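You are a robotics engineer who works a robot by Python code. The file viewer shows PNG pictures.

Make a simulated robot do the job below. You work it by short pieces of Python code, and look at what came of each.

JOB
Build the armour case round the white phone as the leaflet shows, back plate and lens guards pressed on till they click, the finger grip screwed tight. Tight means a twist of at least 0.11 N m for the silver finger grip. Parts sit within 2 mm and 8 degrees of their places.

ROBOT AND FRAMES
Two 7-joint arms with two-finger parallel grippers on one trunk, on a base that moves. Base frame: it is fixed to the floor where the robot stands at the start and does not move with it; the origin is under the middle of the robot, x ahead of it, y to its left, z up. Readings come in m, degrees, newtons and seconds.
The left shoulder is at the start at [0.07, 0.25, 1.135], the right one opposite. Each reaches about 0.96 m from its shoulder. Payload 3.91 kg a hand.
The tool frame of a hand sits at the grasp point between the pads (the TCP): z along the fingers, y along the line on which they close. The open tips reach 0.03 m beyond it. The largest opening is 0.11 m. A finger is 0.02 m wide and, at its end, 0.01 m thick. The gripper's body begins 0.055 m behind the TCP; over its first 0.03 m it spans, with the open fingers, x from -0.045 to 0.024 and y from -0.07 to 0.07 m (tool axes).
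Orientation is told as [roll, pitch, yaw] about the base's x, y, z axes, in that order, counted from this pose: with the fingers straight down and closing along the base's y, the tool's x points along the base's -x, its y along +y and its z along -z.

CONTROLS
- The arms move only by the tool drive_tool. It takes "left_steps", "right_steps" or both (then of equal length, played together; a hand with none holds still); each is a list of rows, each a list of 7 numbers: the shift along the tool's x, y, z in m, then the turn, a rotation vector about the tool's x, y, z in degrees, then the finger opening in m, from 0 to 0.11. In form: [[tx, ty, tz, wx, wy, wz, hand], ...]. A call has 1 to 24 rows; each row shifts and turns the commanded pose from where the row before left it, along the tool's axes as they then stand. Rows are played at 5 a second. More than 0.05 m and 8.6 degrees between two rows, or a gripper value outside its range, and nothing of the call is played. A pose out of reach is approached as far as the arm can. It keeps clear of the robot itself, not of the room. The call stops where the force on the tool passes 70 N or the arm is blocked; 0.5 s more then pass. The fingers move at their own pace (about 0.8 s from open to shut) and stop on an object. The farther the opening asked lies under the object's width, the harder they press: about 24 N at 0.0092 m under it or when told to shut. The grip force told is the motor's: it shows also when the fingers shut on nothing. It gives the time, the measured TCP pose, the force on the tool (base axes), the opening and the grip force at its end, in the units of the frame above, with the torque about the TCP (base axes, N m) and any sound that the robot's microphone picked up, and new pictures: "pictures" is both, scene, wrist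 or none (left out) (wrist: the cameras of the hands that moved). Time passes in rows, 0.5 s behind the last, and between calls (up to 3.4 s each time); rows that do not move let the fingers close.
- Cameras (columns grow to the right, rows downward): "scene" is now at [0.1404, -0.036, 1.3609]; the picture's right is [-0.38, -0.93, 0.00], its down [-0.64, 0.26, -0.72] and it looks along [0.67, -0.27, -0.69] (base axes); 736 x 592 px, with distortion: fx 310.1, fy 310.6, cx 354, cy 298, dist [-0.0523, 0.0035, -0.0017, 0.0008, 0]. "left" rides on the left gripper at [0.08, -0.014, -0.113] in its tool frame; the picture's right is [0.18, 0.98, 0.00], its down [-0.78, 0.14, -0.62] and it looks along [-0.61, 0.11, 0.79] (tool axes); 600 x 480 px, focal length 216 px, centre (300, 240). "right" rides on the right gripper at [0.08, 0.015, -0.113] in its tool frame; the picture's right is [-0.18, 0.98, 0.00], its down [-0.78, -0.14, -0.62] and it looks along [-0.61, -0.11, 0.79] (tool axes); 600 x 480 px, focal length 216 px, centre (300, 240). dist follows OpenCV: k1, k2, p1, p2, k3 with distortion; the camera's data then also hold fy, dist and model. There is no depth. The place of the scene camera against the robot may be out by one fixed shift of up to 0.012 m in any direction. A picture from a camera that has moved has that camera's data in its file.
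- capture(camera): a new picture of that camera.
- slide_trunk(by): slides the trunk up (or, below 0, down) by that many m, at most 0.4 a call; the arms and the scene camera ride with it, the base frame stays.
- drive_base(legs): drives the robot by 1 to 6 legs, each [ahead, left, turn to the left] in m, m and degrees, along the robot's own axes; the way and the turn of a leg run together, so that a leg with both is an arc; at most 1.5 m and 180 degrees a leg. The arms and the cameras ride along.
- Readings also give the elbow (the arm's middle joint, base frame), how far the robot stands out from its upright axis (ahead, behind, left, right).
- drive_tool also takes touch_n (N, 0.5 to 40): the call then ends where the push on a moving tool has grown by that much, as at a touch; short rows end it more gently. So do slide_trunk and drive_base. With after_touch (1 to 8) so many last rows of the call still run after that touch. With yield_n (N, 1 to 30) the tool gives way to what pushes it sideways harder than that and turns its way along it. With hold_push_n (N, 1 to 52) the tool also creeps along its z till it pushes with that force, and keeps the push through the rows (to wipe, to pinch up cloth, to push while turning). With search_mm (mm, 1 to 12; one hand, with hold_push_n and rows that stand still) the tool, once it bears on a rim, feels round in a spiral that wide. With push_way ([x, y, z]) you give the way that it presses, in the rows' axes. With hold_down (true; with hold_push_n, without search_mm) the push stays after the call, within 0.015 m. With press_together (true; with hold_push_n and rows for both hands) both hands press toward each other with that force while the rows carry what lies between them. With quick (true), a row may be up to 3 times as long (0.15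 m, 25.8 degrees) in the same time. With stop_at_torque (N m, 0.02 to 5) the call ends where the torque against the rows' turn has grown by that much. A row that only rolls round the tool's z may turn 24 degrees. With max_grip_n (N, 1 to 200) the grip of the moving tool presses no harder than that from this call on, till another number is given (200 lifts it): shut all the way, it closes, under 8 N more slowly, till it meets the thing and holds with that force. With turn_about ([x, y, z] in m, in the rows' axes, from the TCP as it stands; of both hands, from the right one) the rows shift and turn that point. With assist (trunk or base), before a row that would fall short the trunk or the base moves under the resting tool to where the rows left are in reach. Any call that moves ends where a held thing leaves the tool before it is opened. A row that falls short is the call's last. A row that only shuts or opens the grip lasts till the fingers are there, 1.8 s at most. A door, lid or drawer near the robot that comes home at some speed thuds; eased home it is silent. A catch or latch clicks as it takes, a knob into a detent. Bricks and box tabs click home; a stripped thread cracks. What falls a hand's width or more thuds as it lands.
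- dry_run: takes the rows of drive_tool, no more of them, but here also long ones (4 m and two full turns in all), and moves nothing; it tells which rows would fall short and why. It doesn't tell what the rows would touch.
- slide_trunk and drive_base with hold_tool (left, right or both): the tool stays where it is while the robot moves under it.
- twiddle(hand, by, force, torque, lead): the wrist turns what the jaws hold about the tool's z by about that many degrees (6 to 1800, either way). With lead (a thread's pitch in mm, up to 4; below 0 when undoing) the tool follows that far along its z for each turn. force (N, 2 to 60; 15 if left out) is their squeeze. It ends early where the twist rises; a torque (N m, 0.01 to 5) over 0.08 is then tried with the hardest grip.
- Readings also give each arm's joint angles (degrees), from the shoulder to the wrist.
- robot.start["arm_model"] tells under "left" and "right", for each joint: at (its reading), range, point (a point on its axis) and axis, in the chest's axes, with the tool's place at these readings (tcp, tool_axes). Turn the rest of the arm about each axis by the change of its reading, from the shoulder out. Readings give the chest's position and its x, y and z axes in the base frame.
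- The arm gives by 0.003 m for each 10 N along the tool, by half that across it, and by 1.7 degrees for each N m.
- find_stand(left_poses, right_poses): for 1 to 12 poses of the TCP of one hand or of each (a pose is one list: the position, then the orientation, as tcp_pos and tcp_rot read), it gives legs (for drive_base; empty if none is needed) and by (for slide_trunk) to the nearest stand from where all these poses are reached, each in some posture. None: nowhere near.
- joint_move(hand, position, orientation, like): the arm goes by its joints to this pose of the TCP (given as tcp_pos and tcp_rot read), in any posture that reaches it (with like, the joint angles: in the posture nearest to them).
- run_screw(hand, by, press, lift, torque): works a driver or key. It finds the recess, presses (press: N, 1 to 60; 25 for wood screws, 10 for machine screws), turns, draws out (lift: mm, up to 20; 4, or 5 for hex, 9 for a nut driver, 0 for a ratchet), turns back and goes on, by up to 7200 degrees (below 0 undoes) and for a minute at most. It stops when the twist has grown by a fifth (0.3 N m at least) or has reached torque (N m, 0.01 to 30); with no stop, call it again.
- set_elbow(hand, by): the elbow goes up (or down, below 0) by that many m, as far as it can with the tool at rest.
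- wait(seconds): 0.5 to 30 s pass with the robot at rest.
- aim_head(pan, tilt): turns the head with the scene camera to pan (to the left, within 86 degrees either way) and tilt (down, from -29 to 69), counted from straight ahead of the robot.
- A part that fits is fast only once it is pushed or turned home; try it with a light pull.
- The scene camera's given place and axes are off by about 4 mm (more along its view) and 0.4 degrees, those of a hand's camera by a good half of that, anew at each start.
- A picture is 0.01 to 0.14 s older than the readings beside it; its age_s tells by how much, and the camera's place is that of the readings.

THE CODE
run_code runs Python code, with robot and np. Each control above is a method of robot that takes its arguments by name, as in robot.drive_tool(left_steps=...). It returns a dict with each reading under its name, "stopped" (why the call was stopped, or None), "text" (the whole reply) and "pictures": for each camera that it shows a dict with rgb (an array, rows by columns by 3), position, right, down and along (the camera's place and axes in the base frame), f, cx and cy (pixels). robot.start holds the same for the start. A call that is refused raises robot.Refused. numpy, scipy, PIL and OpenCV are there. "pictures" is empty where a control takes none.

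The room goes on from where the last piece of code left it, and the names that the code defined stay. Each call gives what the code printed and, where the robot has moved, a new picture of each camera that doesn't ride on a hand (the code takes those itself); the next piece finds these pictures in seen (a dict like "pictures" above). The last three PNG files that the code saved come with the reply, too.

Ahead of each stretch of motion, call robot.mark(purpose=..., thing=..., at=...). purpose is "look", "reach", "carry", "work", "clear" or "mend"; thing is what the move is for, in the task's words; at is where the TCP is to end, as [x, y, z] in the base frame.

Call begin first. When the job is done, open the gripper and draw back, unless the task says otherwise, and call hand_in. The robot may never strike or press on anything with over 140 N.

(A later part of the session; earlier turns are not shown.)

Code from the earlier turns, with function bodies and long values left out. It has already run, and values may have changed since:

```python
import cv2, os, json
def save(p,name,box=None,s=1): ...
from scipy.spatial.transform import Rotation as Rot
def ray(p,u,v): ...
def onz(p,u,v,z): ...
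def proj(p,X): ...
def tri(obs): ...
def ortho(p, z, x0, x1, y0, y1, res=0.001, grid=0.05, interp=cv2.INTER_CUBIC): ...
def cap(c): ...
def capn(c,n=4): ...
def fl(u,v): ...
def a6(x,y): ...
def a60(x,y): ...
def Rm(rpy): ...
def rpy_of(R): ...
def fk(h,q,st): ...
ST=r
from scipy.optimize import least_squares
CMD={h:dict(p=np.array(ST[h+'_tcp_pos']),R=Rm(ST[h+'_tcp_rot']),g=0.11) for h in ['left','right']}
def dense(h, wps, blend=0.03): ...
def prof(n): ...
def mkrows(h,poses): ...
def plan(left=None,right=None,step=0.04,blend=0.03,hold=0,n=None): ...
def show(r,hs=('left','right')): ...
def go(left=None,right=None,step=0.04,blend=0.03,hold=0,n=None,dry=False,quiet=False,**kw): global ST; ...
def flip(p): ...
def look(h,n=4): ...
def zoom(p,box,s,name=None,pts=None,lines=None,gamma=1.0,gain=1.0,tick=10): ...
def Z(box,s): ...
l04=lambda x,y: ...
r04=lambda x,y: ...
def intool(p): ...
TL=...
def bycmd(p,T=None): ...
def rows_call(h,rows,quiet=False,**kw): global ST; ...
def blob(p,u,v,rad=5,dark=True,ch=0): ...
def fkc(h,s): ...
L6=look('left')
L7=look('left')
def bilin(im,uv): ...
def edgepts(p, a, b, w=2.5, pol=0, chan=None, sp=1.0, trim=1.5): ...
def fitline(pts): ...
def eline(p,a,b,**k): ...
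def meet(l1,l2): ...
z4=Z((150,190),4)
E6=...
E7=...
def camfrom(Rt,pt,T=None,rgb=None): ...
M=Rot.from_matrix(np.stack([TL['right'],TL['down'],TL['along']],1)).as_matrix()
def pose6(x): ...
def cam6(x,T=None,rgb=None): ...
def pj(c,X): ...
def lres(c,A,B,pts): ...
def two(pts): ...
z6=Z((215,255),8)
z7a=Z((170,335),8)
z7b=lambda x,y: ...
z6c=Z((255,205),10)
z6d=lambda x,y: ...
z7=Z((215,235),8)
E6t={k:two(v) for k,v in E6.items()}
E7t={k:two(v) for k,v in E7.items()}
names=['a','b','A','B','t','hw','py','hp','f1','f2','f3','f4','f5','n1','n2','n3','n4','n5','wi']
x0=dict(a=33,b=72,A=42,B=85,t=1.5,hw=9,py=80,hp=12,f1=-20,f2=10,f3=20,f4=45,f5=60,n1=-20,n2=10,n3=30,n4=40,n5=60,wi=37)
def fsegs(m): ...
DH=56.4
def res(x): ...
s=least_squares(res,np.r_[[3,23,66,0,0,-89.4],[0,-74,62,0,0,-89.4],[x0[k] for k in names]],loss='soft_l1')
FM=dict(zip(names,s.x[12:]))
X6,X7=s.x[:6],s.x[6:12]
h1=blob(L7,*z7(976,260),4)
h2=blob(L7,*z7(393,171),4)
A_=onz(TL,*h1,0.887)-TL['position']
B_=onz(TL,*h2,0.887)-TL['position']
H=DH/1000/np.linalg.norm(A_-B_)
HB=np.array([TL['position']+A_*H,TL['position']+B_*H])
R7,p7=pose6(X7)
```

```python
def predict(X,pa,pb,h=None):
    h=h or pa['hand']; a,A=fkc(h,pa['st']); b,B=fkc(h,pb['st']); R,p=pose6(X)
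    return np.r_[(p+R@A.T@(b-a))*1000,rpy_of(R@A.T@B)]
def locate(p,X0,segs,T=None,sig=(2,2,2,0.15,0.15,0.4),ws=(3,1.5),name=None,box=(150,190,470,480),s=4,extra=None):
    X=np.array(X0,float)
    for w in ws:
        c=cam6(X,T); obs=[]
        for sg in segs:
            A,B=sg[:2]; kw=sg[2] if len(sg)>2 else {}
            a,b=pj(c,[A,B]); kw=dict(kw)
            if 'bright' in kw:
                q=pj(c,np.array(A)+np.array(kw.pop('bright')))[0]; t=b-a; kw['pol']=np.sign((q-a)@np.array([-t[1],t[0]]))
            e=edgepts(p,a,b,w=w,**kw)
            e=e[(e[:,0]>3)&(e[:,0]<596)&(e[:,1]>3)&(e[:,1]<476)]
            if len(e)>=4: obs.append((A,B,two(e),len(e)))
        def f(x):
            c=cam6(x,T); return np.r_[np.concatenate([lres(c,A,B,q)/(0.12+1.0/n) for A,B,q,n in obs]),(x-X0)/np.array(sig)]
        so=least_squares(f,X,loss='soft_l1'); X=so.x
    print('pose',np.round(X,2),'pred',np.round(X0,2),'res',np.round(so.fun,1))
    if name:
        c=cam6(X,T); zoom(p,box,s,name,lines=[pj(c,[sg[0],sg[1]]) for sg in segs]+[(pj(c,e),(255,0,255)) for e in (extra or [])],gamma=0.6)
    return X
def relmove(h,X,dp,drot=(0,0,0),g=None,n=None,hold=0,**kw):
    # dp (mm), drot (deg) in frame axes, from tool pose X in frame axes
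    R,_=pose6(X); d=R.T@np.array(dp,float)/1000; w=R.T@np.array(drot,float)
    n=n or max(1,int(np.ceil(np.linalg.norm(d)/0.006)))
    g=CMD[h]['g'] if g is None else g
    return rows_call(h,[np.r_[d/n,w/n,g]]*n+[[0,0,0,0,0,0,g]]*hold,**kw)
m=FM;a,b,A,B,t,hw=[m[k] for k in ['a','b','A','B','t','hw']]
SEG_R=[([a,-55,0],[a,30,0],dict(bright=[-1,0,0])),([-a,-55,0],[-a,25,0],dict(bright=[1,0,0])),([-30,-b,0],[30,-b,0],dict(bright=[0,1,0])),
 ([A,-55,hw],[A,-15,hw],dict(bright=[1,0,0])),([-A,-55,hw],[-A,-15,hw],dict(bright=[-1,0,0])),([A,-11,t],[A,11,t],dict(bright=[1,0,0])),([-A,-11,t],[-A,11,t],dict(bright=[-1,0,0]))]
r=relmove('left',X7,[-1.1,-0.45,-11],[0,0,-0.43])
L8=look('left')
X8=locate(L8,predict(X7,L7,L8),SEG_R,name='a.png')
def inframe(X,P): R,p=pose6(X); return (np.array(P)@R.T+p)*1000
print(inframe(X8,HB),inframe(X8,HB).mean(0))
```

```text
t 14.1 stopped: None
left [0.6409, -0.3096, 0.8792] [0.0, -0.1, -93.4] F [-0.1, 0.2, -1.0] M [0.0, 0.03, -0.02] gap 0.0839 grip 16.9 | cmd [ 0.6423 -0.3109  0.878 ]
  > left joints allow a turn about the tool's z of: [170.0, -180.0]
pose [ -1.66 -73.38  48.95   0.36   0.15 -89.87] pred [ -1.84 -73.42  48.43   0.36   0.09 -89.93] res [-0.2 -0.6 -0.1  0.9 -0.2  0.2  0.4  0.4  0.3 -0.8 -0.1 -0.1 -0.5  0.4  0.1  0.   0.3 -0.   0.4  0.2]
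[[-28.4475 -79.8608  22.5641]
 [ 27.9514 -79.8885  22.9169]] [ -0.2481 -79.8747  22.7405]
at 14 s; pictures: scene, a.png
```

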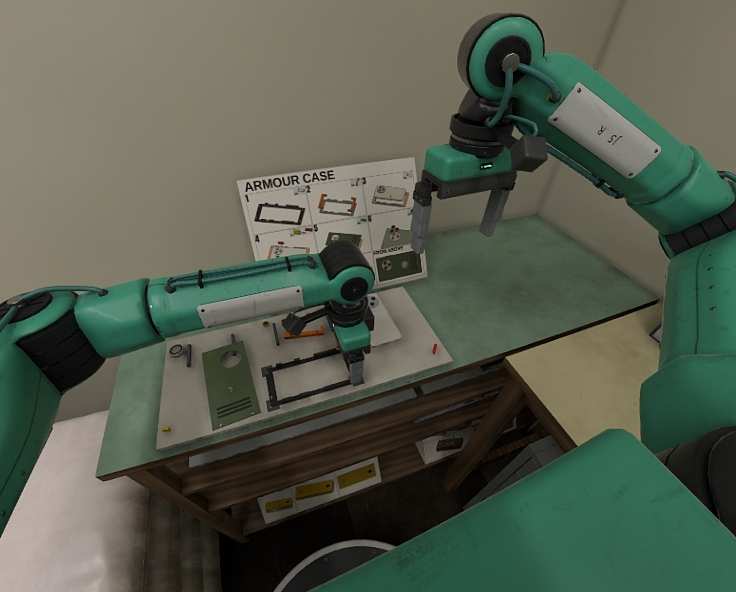

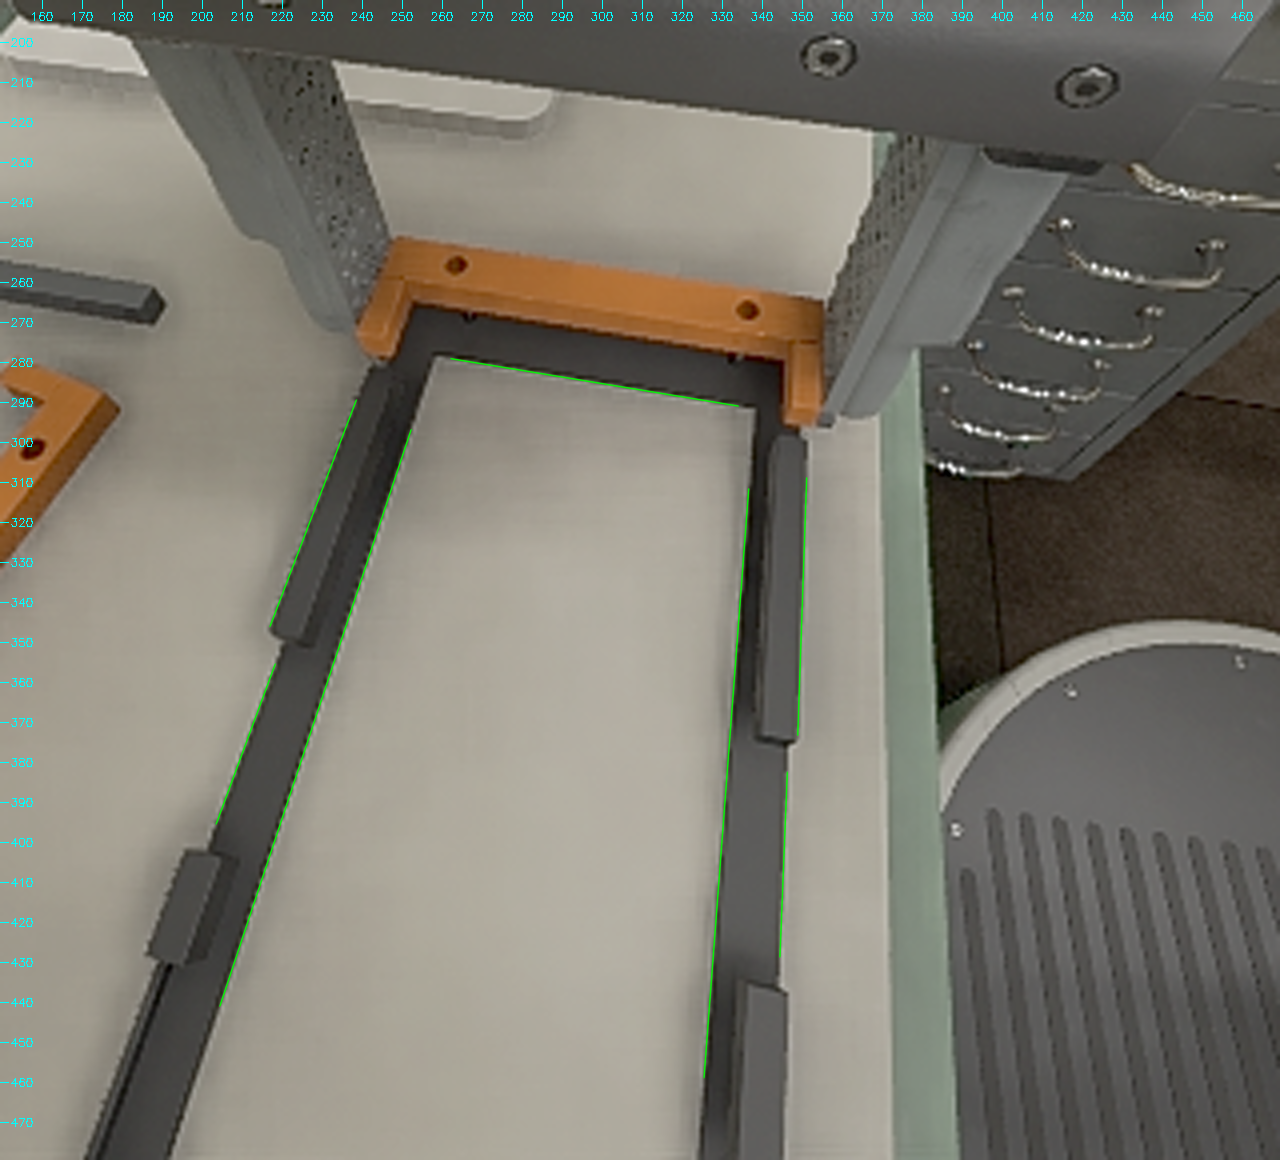

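```python
def resync(h,before,cmd0):
    # after a stop: advance the commanded pose by what the tool really moved along its z
    a,A=fkc(h,before); b,B=fkc(h,ST); z=cmd0['R'][:,2]
    CMD[h]=dict(p=cmd0['p']+z*((b-a)@z),R=cmd0['R'],g=CMD[h]['g'])
def descend(h,X,dxy,depth,per=2.0,touch=4,drot=0,first=1.0,**kw):
    R,_=pose6(X); g=CMD[h]['g']; d=R.T@np.array([dxy[0],dxy[1],0])/1000; d[2]=first/1000; w=R.T@np.array([0,0,drot])
    n=int(np.ceil((depth-first)/per)); before=ST; c0=dict(CMD[h])
    rr=rows_call(h,[np.r_[d,w,g]]+[[0,0,(depth-first)/n/1000,0,0,0,g]]*n,touch_n=touch,**kw)
    if rr['stopped']:
        c0['p']=c0['p']+c0['R']@np.r_[d[:2],0]; c0['R']=c0['R']@Rot.from_rotvec(np.radians(w)).as_matrix(); resync(h,before,c0)
    return rr
r=descend('left',X8,[0.2,-0.6],15,per=1.5,touch=4,first=0.5)
L9=look('left')
X9=locate(L9,predict(X8,L8,L9),SEG_R,name='a.png')
print(inframe(X9,HB),inframe(X9,HB).mean(0))
_=zoom(L9,(215,225,385,335),8,'b.png',gamma=0.6)
```

```text
t 16.6 stopped: None
left [0.6414, -0.3108, 0.8661] [0.1, -0.1, -93.4] F [0.2, 1.5, 2.3] M [-0.04, -0.04, 0.01] gap 0.0839 grip 16.6 | cmd [ 0.6425 -0.3115  0.863 ]
  > left joints allow a turn about the tool's z of: [170.0, -180.0]
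pose [ -1.12 -74.02  35.87   0.5    0.2  -90.01] pred [ -0.15 -73.99  36.2    0.5    0.17 -89.86] res [-0.2 -0.7  0.8  0.4  0.3 -0.3  0.5 -0.  -0.   0.  -0.   0.2 -0.8 -0.2 -0.5 -0.  -0.2  0.   0.1 -0.4]
[[-27.8608 -80.415    9.4169]
 [ 28.5368 -80.5821   9.9087]] [  0.338  -80.4985   9.6628]
at 17 s; pictures: scene, a.png, b.png
```

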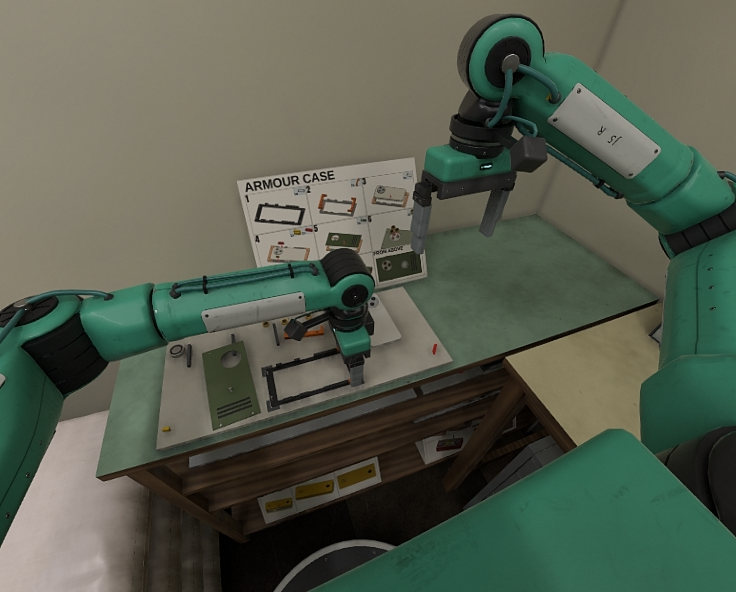

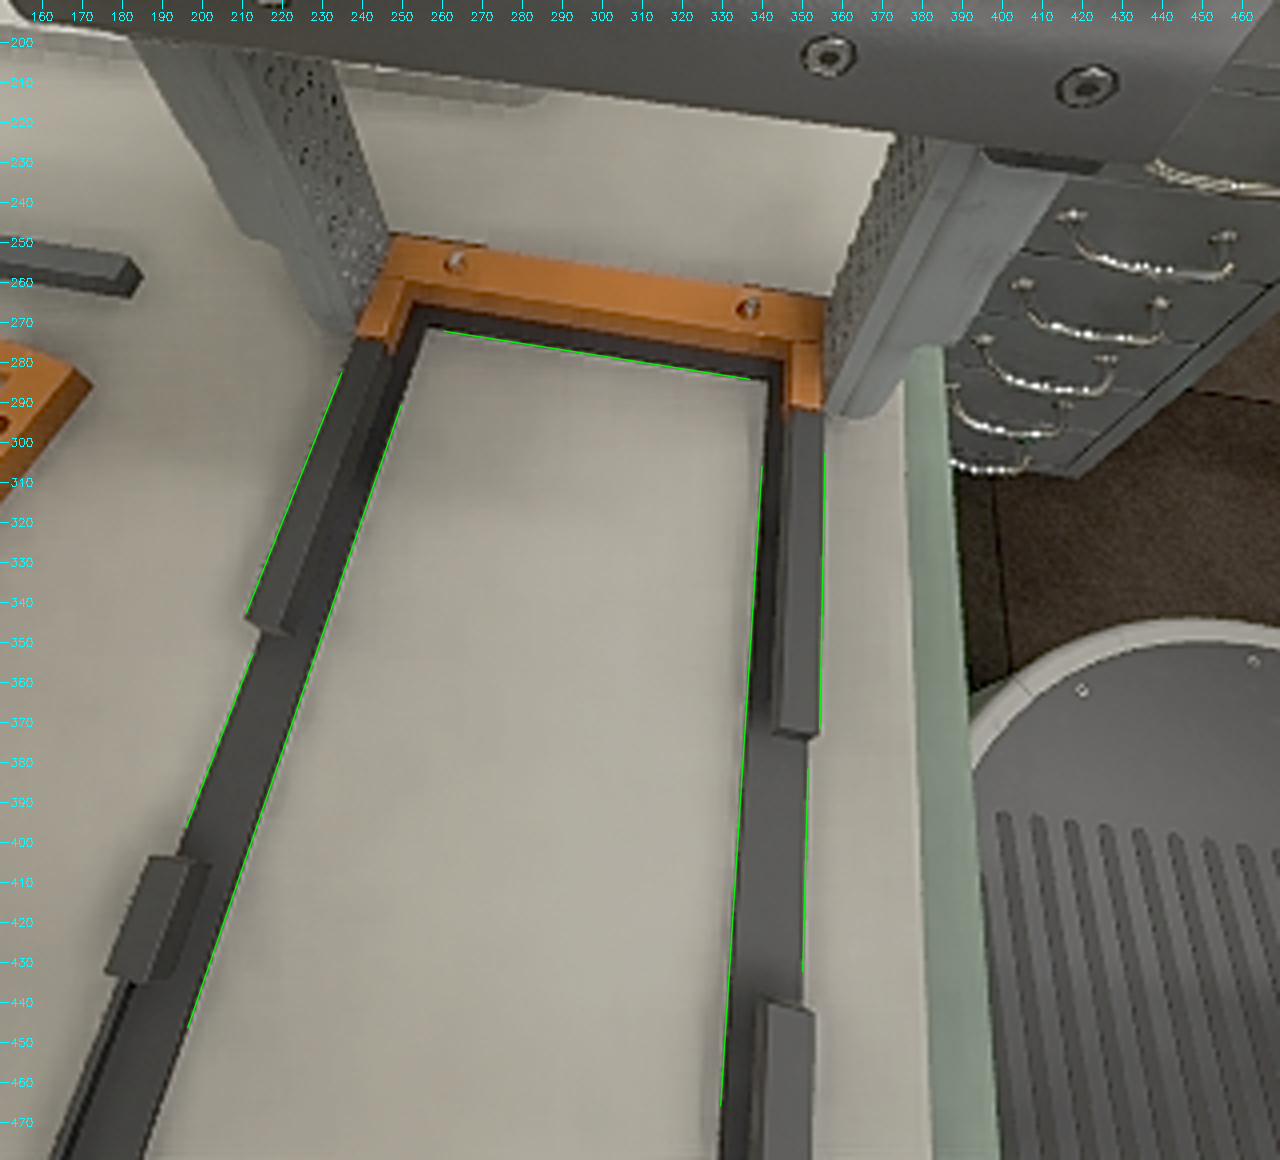

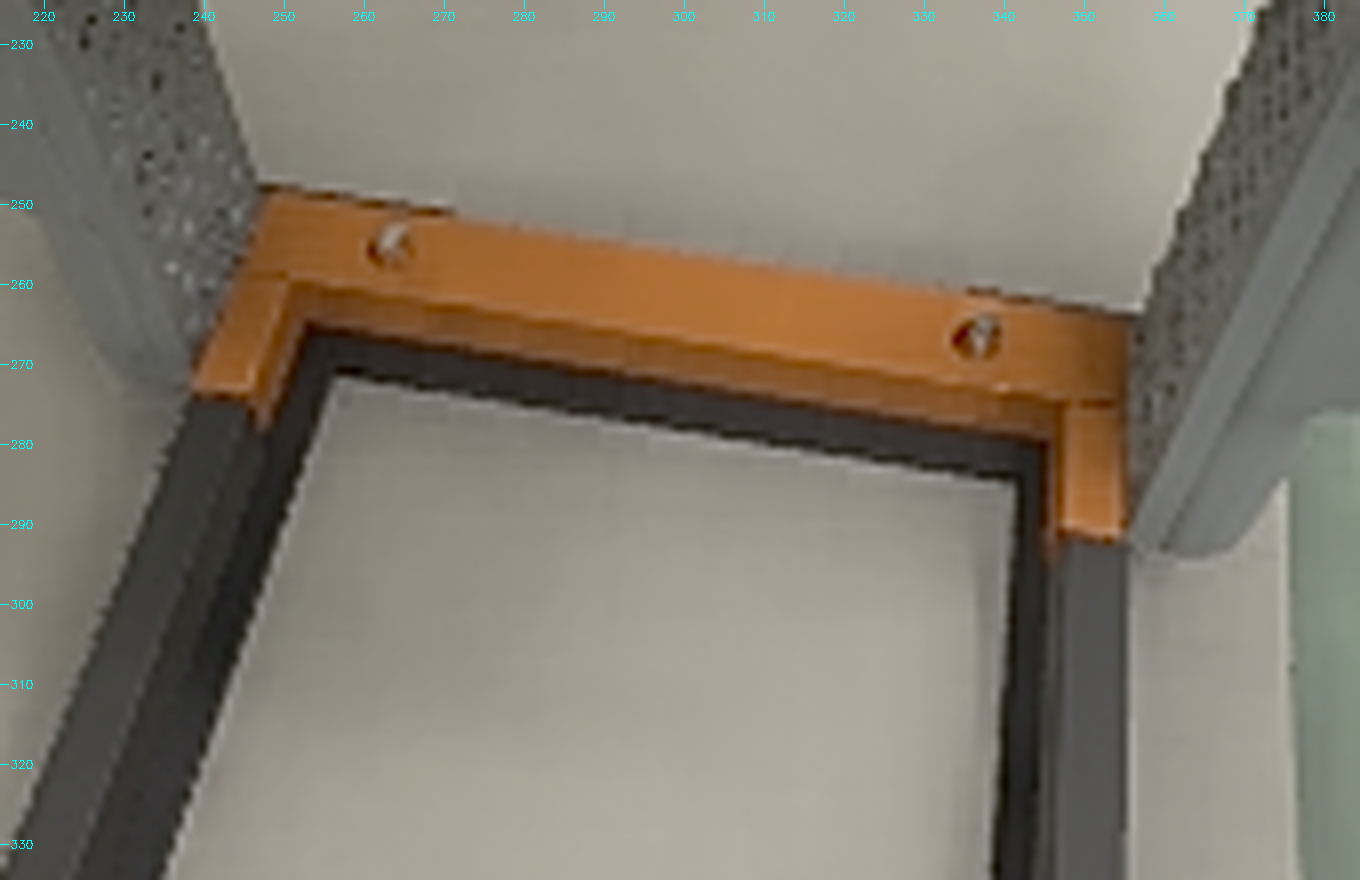

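```python
def f2w_from(p,X):
    s=p['st']; h=p['hand']; Rw=Rm(s[h+'_tcp_rot']); pw=np.array(s[h+'_tcp_pos']); R,q=pose6(X)
    yaw=s[h+'_tcp_rot'][2]-X[5]; Rz=Rot.from_euler('z',yaw,degrees=True).as_matrix()
    return np.r_[pw-Rz@q,yaw]
FW=np.array([f2w_from(p,X) for p,X in [(L6,X6),(L7,X7),(L8,X8),(L9,X9)]]); print(FW); FW=FW.mean(0)
def f2w(P): return Rot.from_euler('z',FW[3],degrees=True).apply(np.array(P,float)/1000)+FW[:3]
def w2f(P): return Rot.from_euler('z',-FW[3],degrees=True).apply(np.array(P,float)-FW[:3])*1000
def wcam(p,X,T=None):
    R,q=pose6(X); Rz=Rot.from_euler('z',FW[3],degrees=True).as_matrix(); return camfrom(Rz@R,f2w(X[:3]),T,p['rgb'])
o1=ortho(wcam(L6,X6),FW[2]+0.007,0.71,0.83,-0.33,-0.17,0.00025,0.02)
o2=ortho(wcam(L7,X7),FW[2]+0.007,0.71,0.83,-0.33,-0.17,0.00025,0.02)
save(np.hstack([o1,o2]),'a.png')
_=zoom(L7,(0,180,220,480),4,'b.png',gamma=0.7)
```

```text
[[ 0.6456 -0.2366  0.8307 -3.49  ]
 [ 0.6455 -0.2363  0.8296 -3.4942]
 [ 0.6471 -0.2365  0.8303 -3.5341]
 [ 0.6469 -0.237   0.8302 -3.3932]]
at 17 s; pictures: a.png, b.png
```

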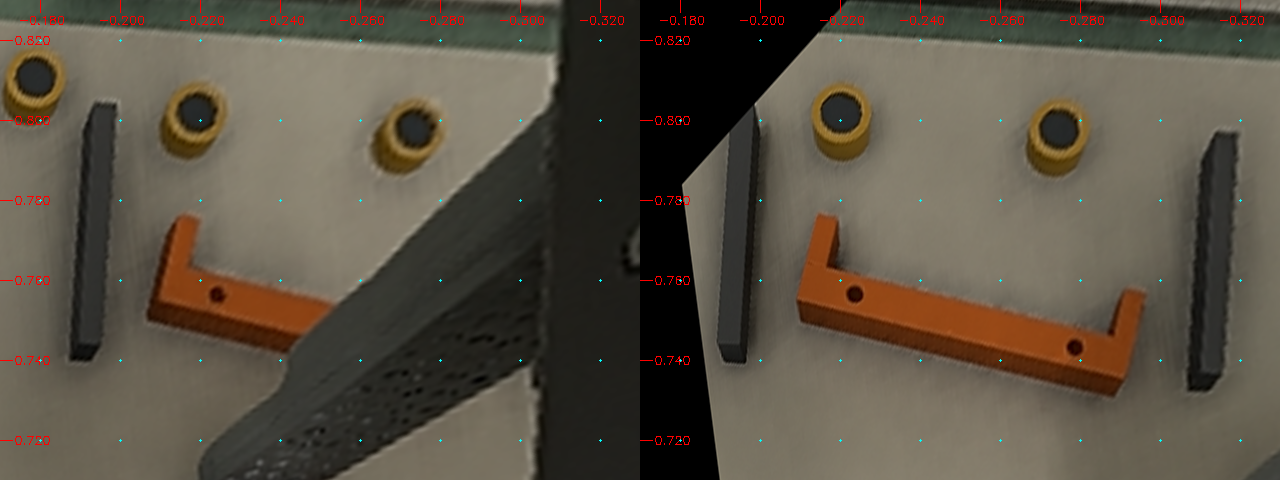

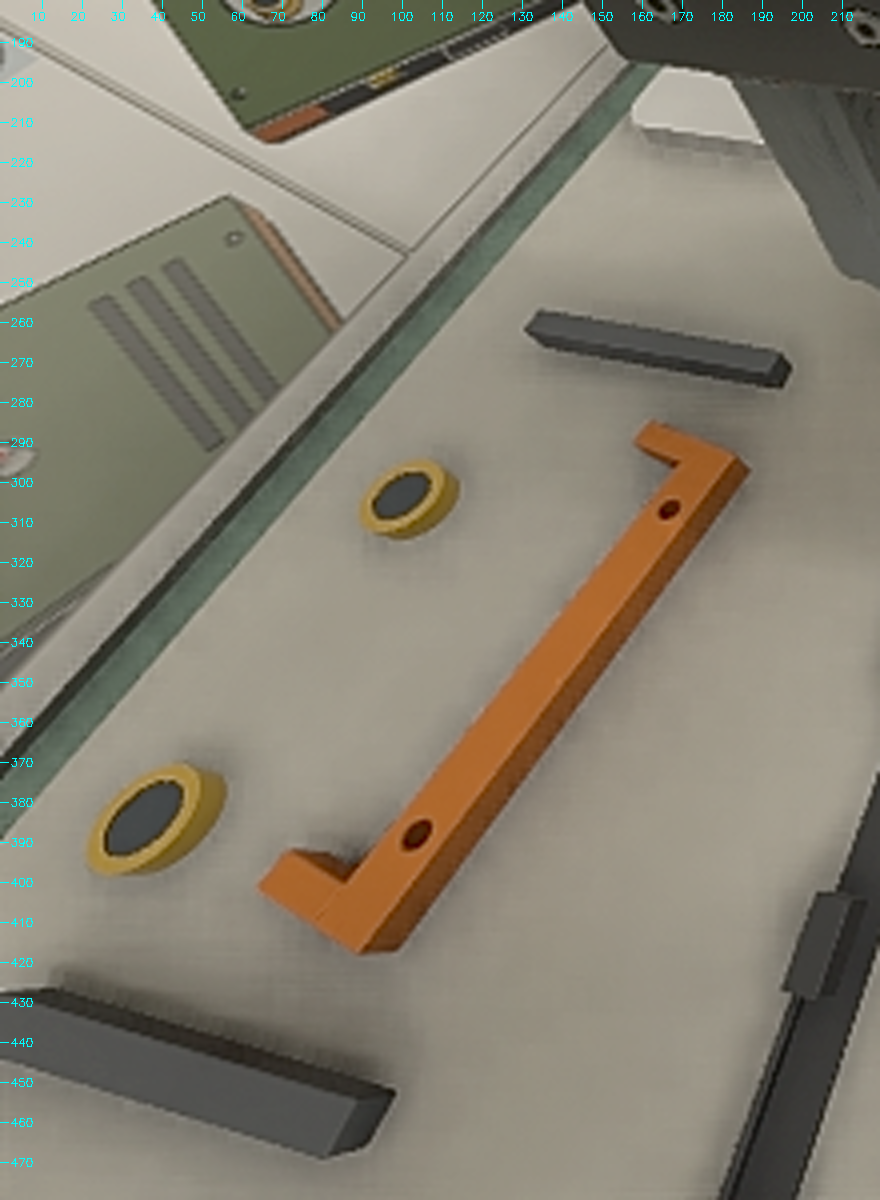

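```python
CMD['left']['p']=np.r_[f2w(X9[:3])[:2],0.8635]; CMD['left']['R']=Rm([0,0,-93.4])
def grip(h,g,hold=0,**kw): return rows_call(h,[[0,0,0,0,0,0,g]]*(1+hold),**kw)
robot.mark(purpose='clear',thing='orange bumper',at=[0.641,-0.310,0.89])
grip('left',0.095,quiet=True)
robot.mark(purpose='reach',thing='second orange bumper',at=[0.750,-0.251,0.863])
p0=CMD['left']['p']
r=go(left=[([p0[0],p0[1],0.895],None,0.095),([0.750,-0.2512,0.882],[0,0,-103.7],0.032)],blend=0.015)
L10=look('left')
_=zoom(L10,(150,190,570,480),3,'a.png',gamma=0.7)
```

```text
t 19.4 stopped: None
left [0.7511, -0.2503, 0.8829] [0.0, -0.2, -103.5] F [-0.6, -0.8, -0.1] M [0.0, 0.02, -0.03] gap 0.0317 grip 0.1 | cmd [ 0.75   -0.2512  0.882 ]
  > left joints allow a turn about the tool's z of: [140.0, -200.0]
at 19 s; pictures: scene, a.png
```

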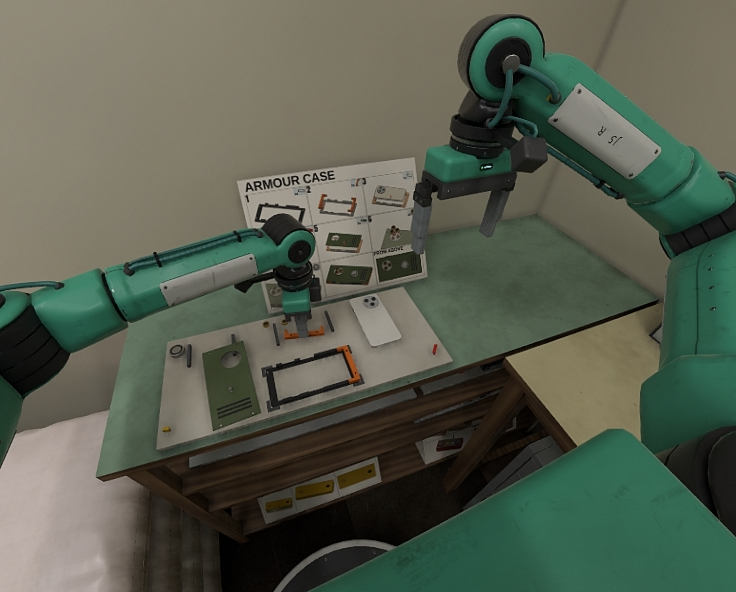

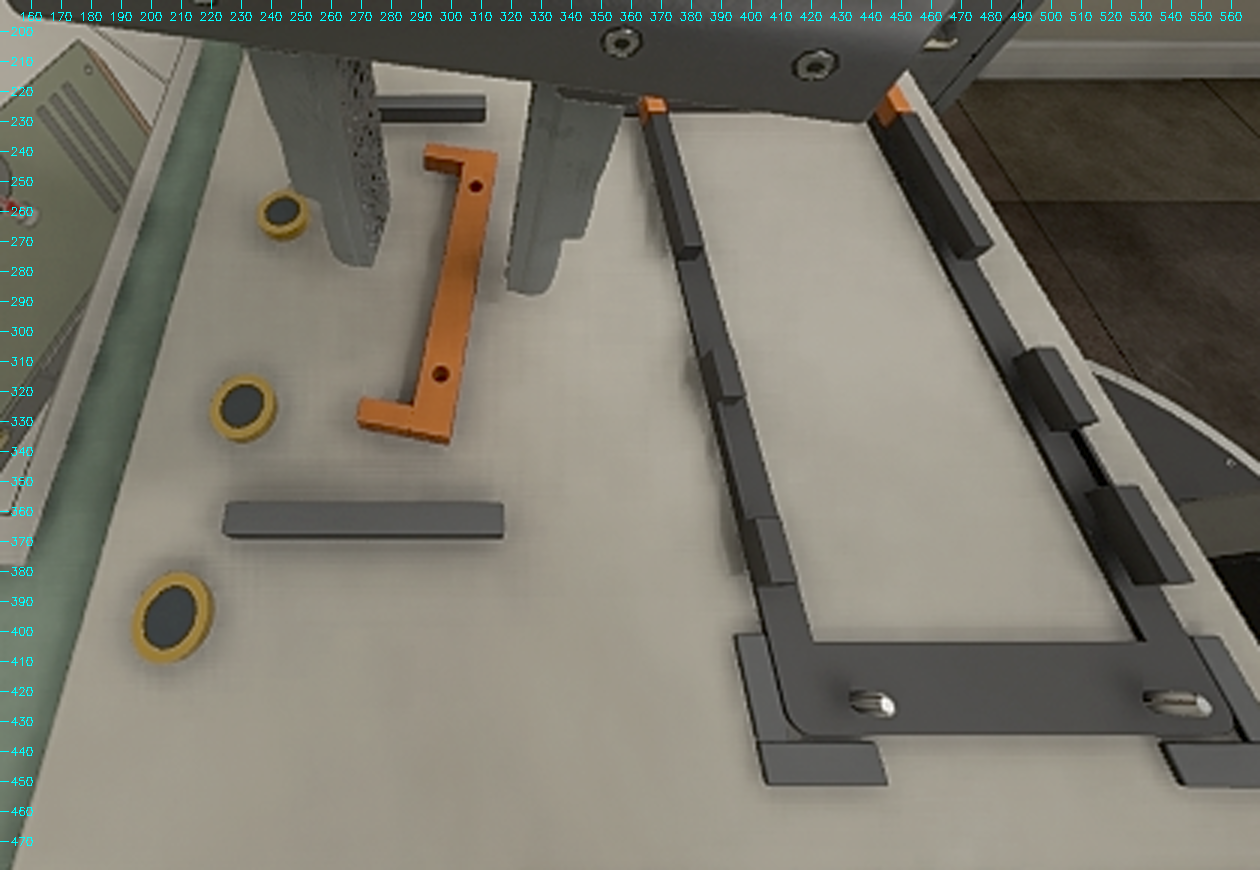

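```python
z3=Z((150,190),3)
def holes_tool(p,a,b,T=None,rad=4):
    T=T or TL
    A_=onz(T,*blob(p,*a,rad),0.887)-T['position'];B_=onz(T,*blob(p,*b,rad+1),0.887)-T['position'];H=DH/1000/np.linalg.norm(A_-B_)
    return np.array([T['position']+A_*H,T['position']+B_*H])
hb=holes_tool(L10,z3(476,186),z3(441,374)); print(hb,hb.mean(0))
SEG10=[([a,-55,t],[a,-18,t],dict(bright=[-1,0,0])),([a,-12,t],[a,68,t],dict(bright=[-1,0,0])),([-a,-60,0],[-a,68,0],dict(bright=[1,0,0])),([-30,b,t],[30,b,t],dict(bright=[0,-1,0])),([-20,B,t],[20,B,t],dict(bright=[0,1,0])),
 ([-A,-58,hw],[-A,-15,hw],dict(bright=[-1,0,0])),([A,-55,0],[A,65,0],dict(bright=[1,0,0])),([-A,-11,t],[-A,11,t],dict(bright=[-1,0,0])),([-A,45,hw],[-A,62,hw],dict(bright=[-1,0,0]))]
SEG10=SEG10[1:]; SEG10[0]=([a,27,t],[a,48,t],dict(bright=[-1,0,0]))
def box3(x0,x1,y0,y1,z0,z1):
    c=[(x0,y0),(x1,y0),(x1,y1),(x0,y1),(x0,y0)]
    return [[[x,y,z1] for x,y in c]]+[[[x,y,z0],[x,y,z1]] for x,y in c[:4]]
WALLS=sum([box3(36.75,A,y0,y1,t,hw) for y0,y1 in[(-62.3,-14.25),(14.25,25.7),(50.3,62.3)]]+[box3(-A,-36.75,y0,y1,t,hw) for y0,y1 in[(-62.3,-14.25),(14.25,31.7),(44.2,62.3)]],[])
POSTS=[[[sx*28.2,sy*80.43,t],[sx*28.2,sy*80.43,12.5]] for sx in(-1,1) for sy in(-1,1)]
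X10=locate(L10,predict(X9,L9,L10),SEG10,name='a.png',box=(370,280,590,460),s=6,extra=WALLS+POSTS,sig=(2,2,2,.3,.3,.4))
_=zoom(L10,(470,290,580,445),8,'b.png',gamma=0.5)
print(f2w_from(L10,X10),FW,inframe(X10,hb))
_=zoom(L10,(0,100,220,480),3,'c.png',gamma=0.8)
```

```text
[[-0.0292 -0.0026  0.0444]
 [ 0.0272 -0.0026  0.0444]] [-0.001  -0.0026  0.0444]
pose [ 105.74   -7.76   52.27    0.41    0.12 -100.29] pred [ 103.56   -8.65   51.86    0.43    0.22 -100.18] res [-0.4 -0.3  2.2  1.2 -1.6 -0.6  1.1  0.5 -0.2 -0.5 -0.1  0.5  0.1  0.1 -0.7 -1.1  1.1  0.4  0.2 -0.1 -0.3 -0.3]
[ 0.646  -0.2366  0.8306 -3.2122] [ 0.6463 -0.2366  0.8302 -3.4779] [[ 98.3127 -36.0191   7.8339]
 [108.3397  19.4823   7.9546]]
at 19 s; pictures: a.png, b.png, c.png
```

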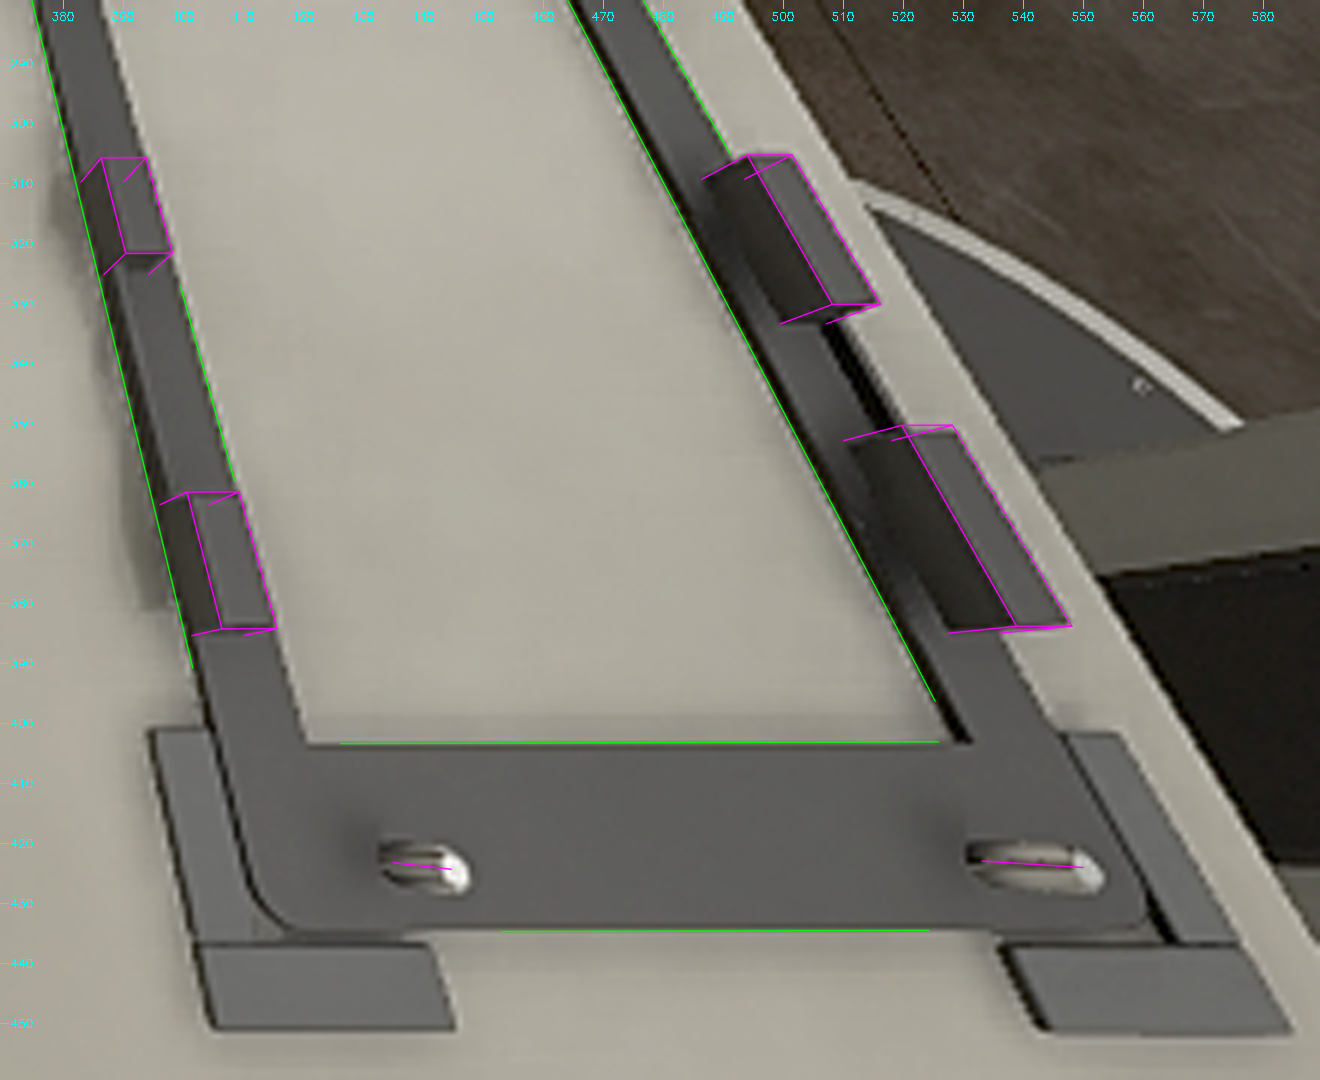

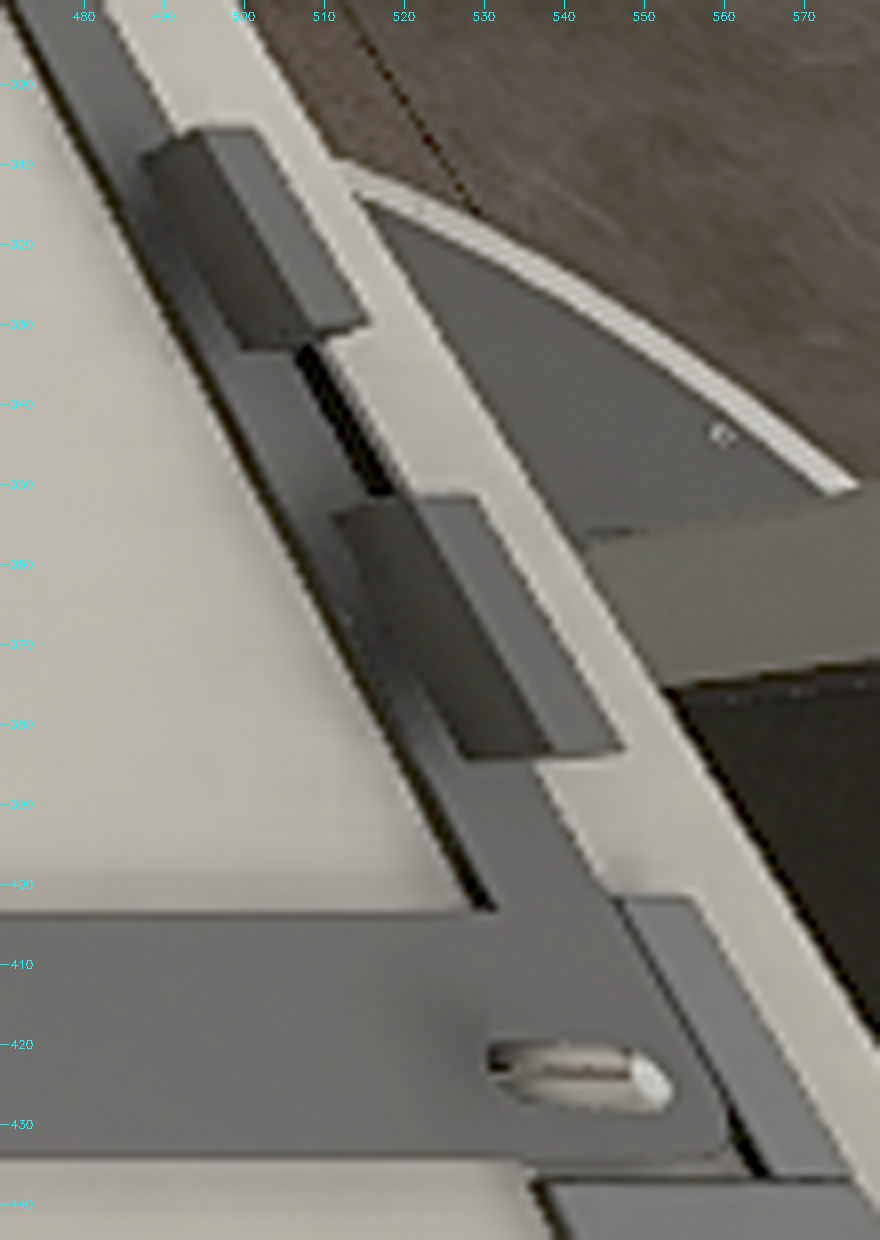

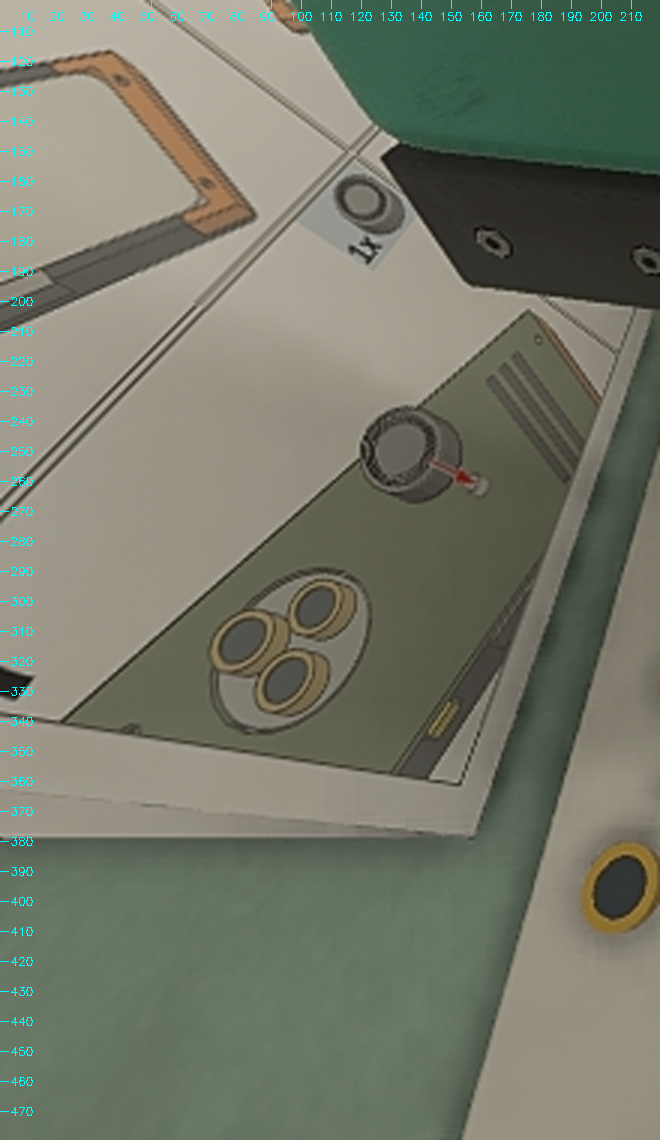

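```python
r=rows_call('left',[[-0.0005,-0.002,0.006,0,0,0,0.029],[-0.0005,-0.0018,0.007,0,0,0,0.026],[0,0,0.004,0,0,0,0.023],[0,0,0.0012,0,0,0,0.02],[0,0,0,0,0,0,0.0],[0,0,0,0,0,0,0.0]],max_grip_n=18)
L11=look('left')
_=zoom(L11,(230,200,370,360),7,'a.png',gamma=0.7)
```

```text
t 21.2 stopped: None
left [0.7453, -0.251, 0.8642] [0.1, 0.0, -103.4] F [0.5, -1.1, -0.1] M [0.01, -0.01, -0.01] gap 0.0086 grip 17.0 | cmd [ 0.7461 -0.2513  0.8638]
  > left_mean force: [0.16, -0.03, 0.48]
  > right_mean force: [-0.66, 0.28, -0.04]
  > left joints allow a turn about the tool's z of: [140.0, -200.0]
at 21 s; pictures: scene, a.png
```

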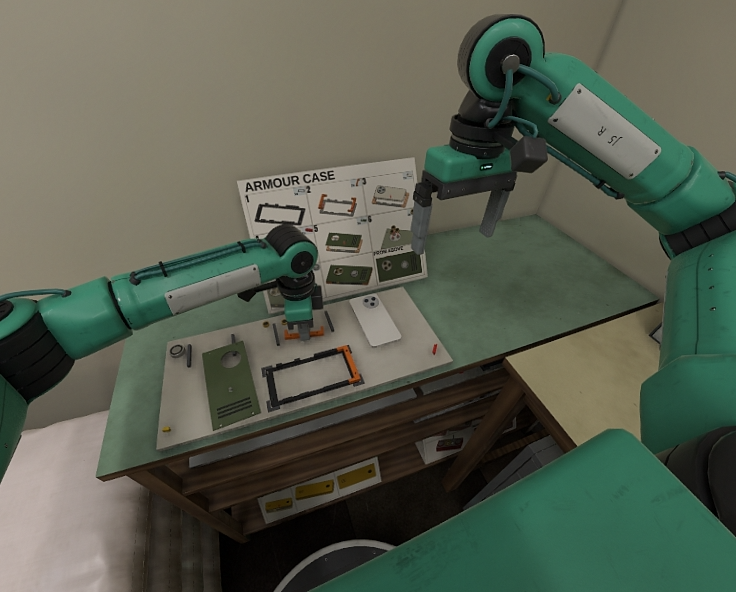

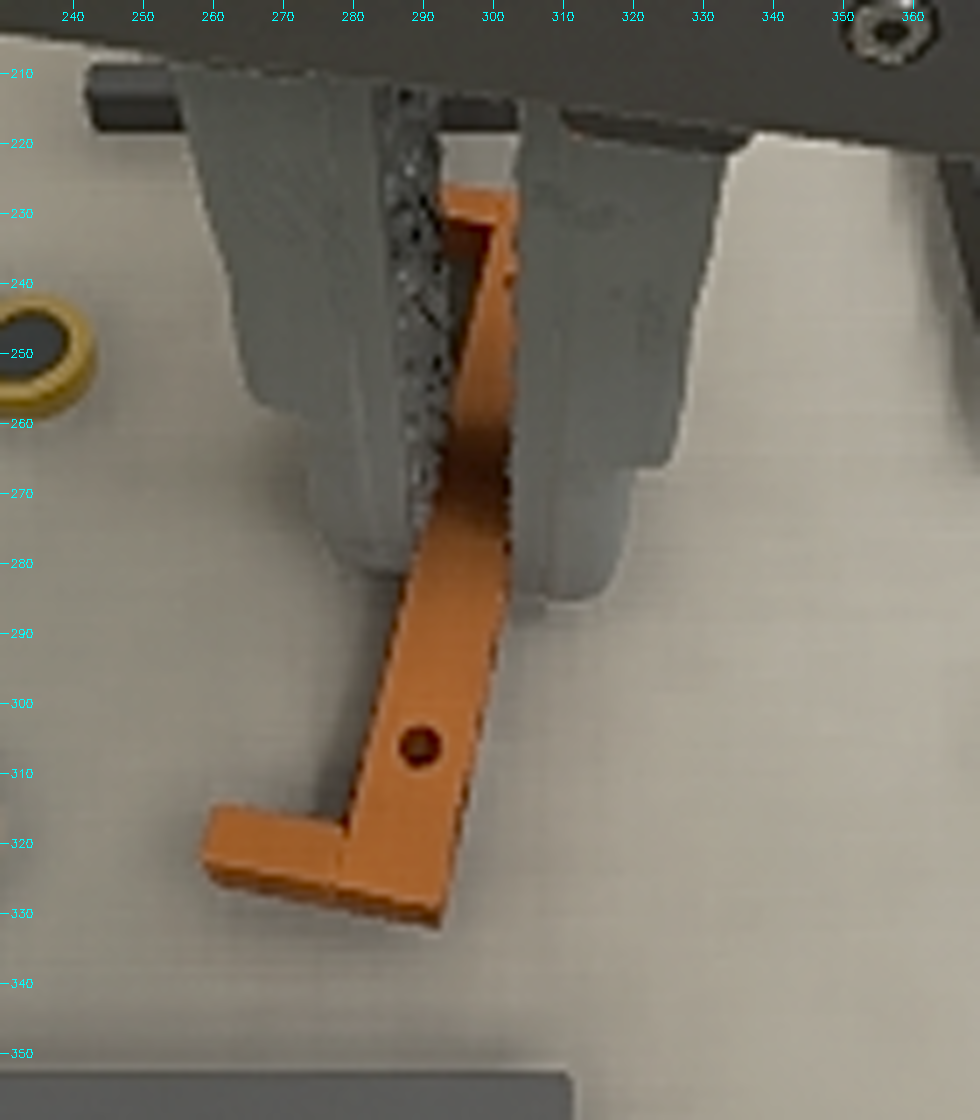

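```python
X11=locate(L11,predict(X10,L10,L11),SEG10,sig=(2,2,2,.2,.2,.4))
z11=Z((230,200),7)
def bump2(p,zt):
    hn=onz(TL,*blob(p,*z11(420,746),5),zt)
    out={'hole':hn}
    for k,(a_,b_) in dict(far=((443,184),(513,189)),side=((507,600),(443,905)),inner=((405,590),(349,815))).items():
        q=two(edgepts(p,z11(*a_),z11(*b_),chan=[1,0,-1])); out[k]=np.array([onz(TL,*u,zt) for u in q])
    return out
zt=(X11[2]-7.9)/1000
print(bump2(L11,zt))
o=bump2(L11,zt)
HB2=np.array([o['hole']-[DH/1000,0,0],o['hole']])
def tool_for(target_f,pt_tool,yaw_f):
    # world TCP so that the tool point (vision axes, m) comes to target_f (frame mm)
    R=Rm([0,0,yaw_f]); return f2w(np.array(target_f,float)-R@np.array(pt_tool)*1000),[0,0,yaw_f+FW[3]]
pw,rw=tool_for([0,80.43,30],HB2.mean(0),-180); print(pw,rw)
robot.mark(purpose='carry',thing='second orange bumper',at=[float(pw[0]),float(pw[1]),0.866])
p0=CMD['left']['p']
r=go(left=[([p0[0],p0[1],0.892],None),(pw,rw)],blend=0.015)
L12=look('left')
_=zoom(L12,(60,190,480,480),3,'a.png',gamma=0.6)
```

```text
pose [ 100.82   -8.44   34.47    0.37    0.27 -100.29] pred [ 101.16   -8.99   34.94    0.43    0.22 -100.35] res [-0.4 -0.5  3.4  1.7 -0.  -0.8  0.   0.7 -0.5 -0.4  0.8 -0.2  0.1  0.  -0.8 -0.4 -0.2  0.3 -0.2 -0.3  0.3  0.2]
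{'hole': array([0.0288, 0.0016, 0.0266]), 'far': array([[-0.0417,  0.007 ,  0.0266],
       [-0.0411,  0.0109,  0.0266]]), 'side': array([[ 0.0361, -0.0034,  0.0266],
       [ 0.0197, -0.0036,  0.0266]]), 'inner': array([[0.0188, 0.0064, 0.0266],
       [0.0312, 0.0065, 0.0266]])}
[ 0.6507 -0.1547  0.8868] [0, 0, np.float64(-183.47788286581118)]
t 24.2 stopped: None
left [0.6499, -0.1551, 0.8892] [0.2, 0.0, 176.7] F [0.5, -0.4, -0.6] M [0.01, 0.06, 0.01] gap 0.0086 grip 16.7 | cmd [ 0.6507 -0.1547  0.8868]
  > left joints allow a turn about the tool's z of: [70.0, -270.0]
at 24 s; pictures: scene, a.png
```

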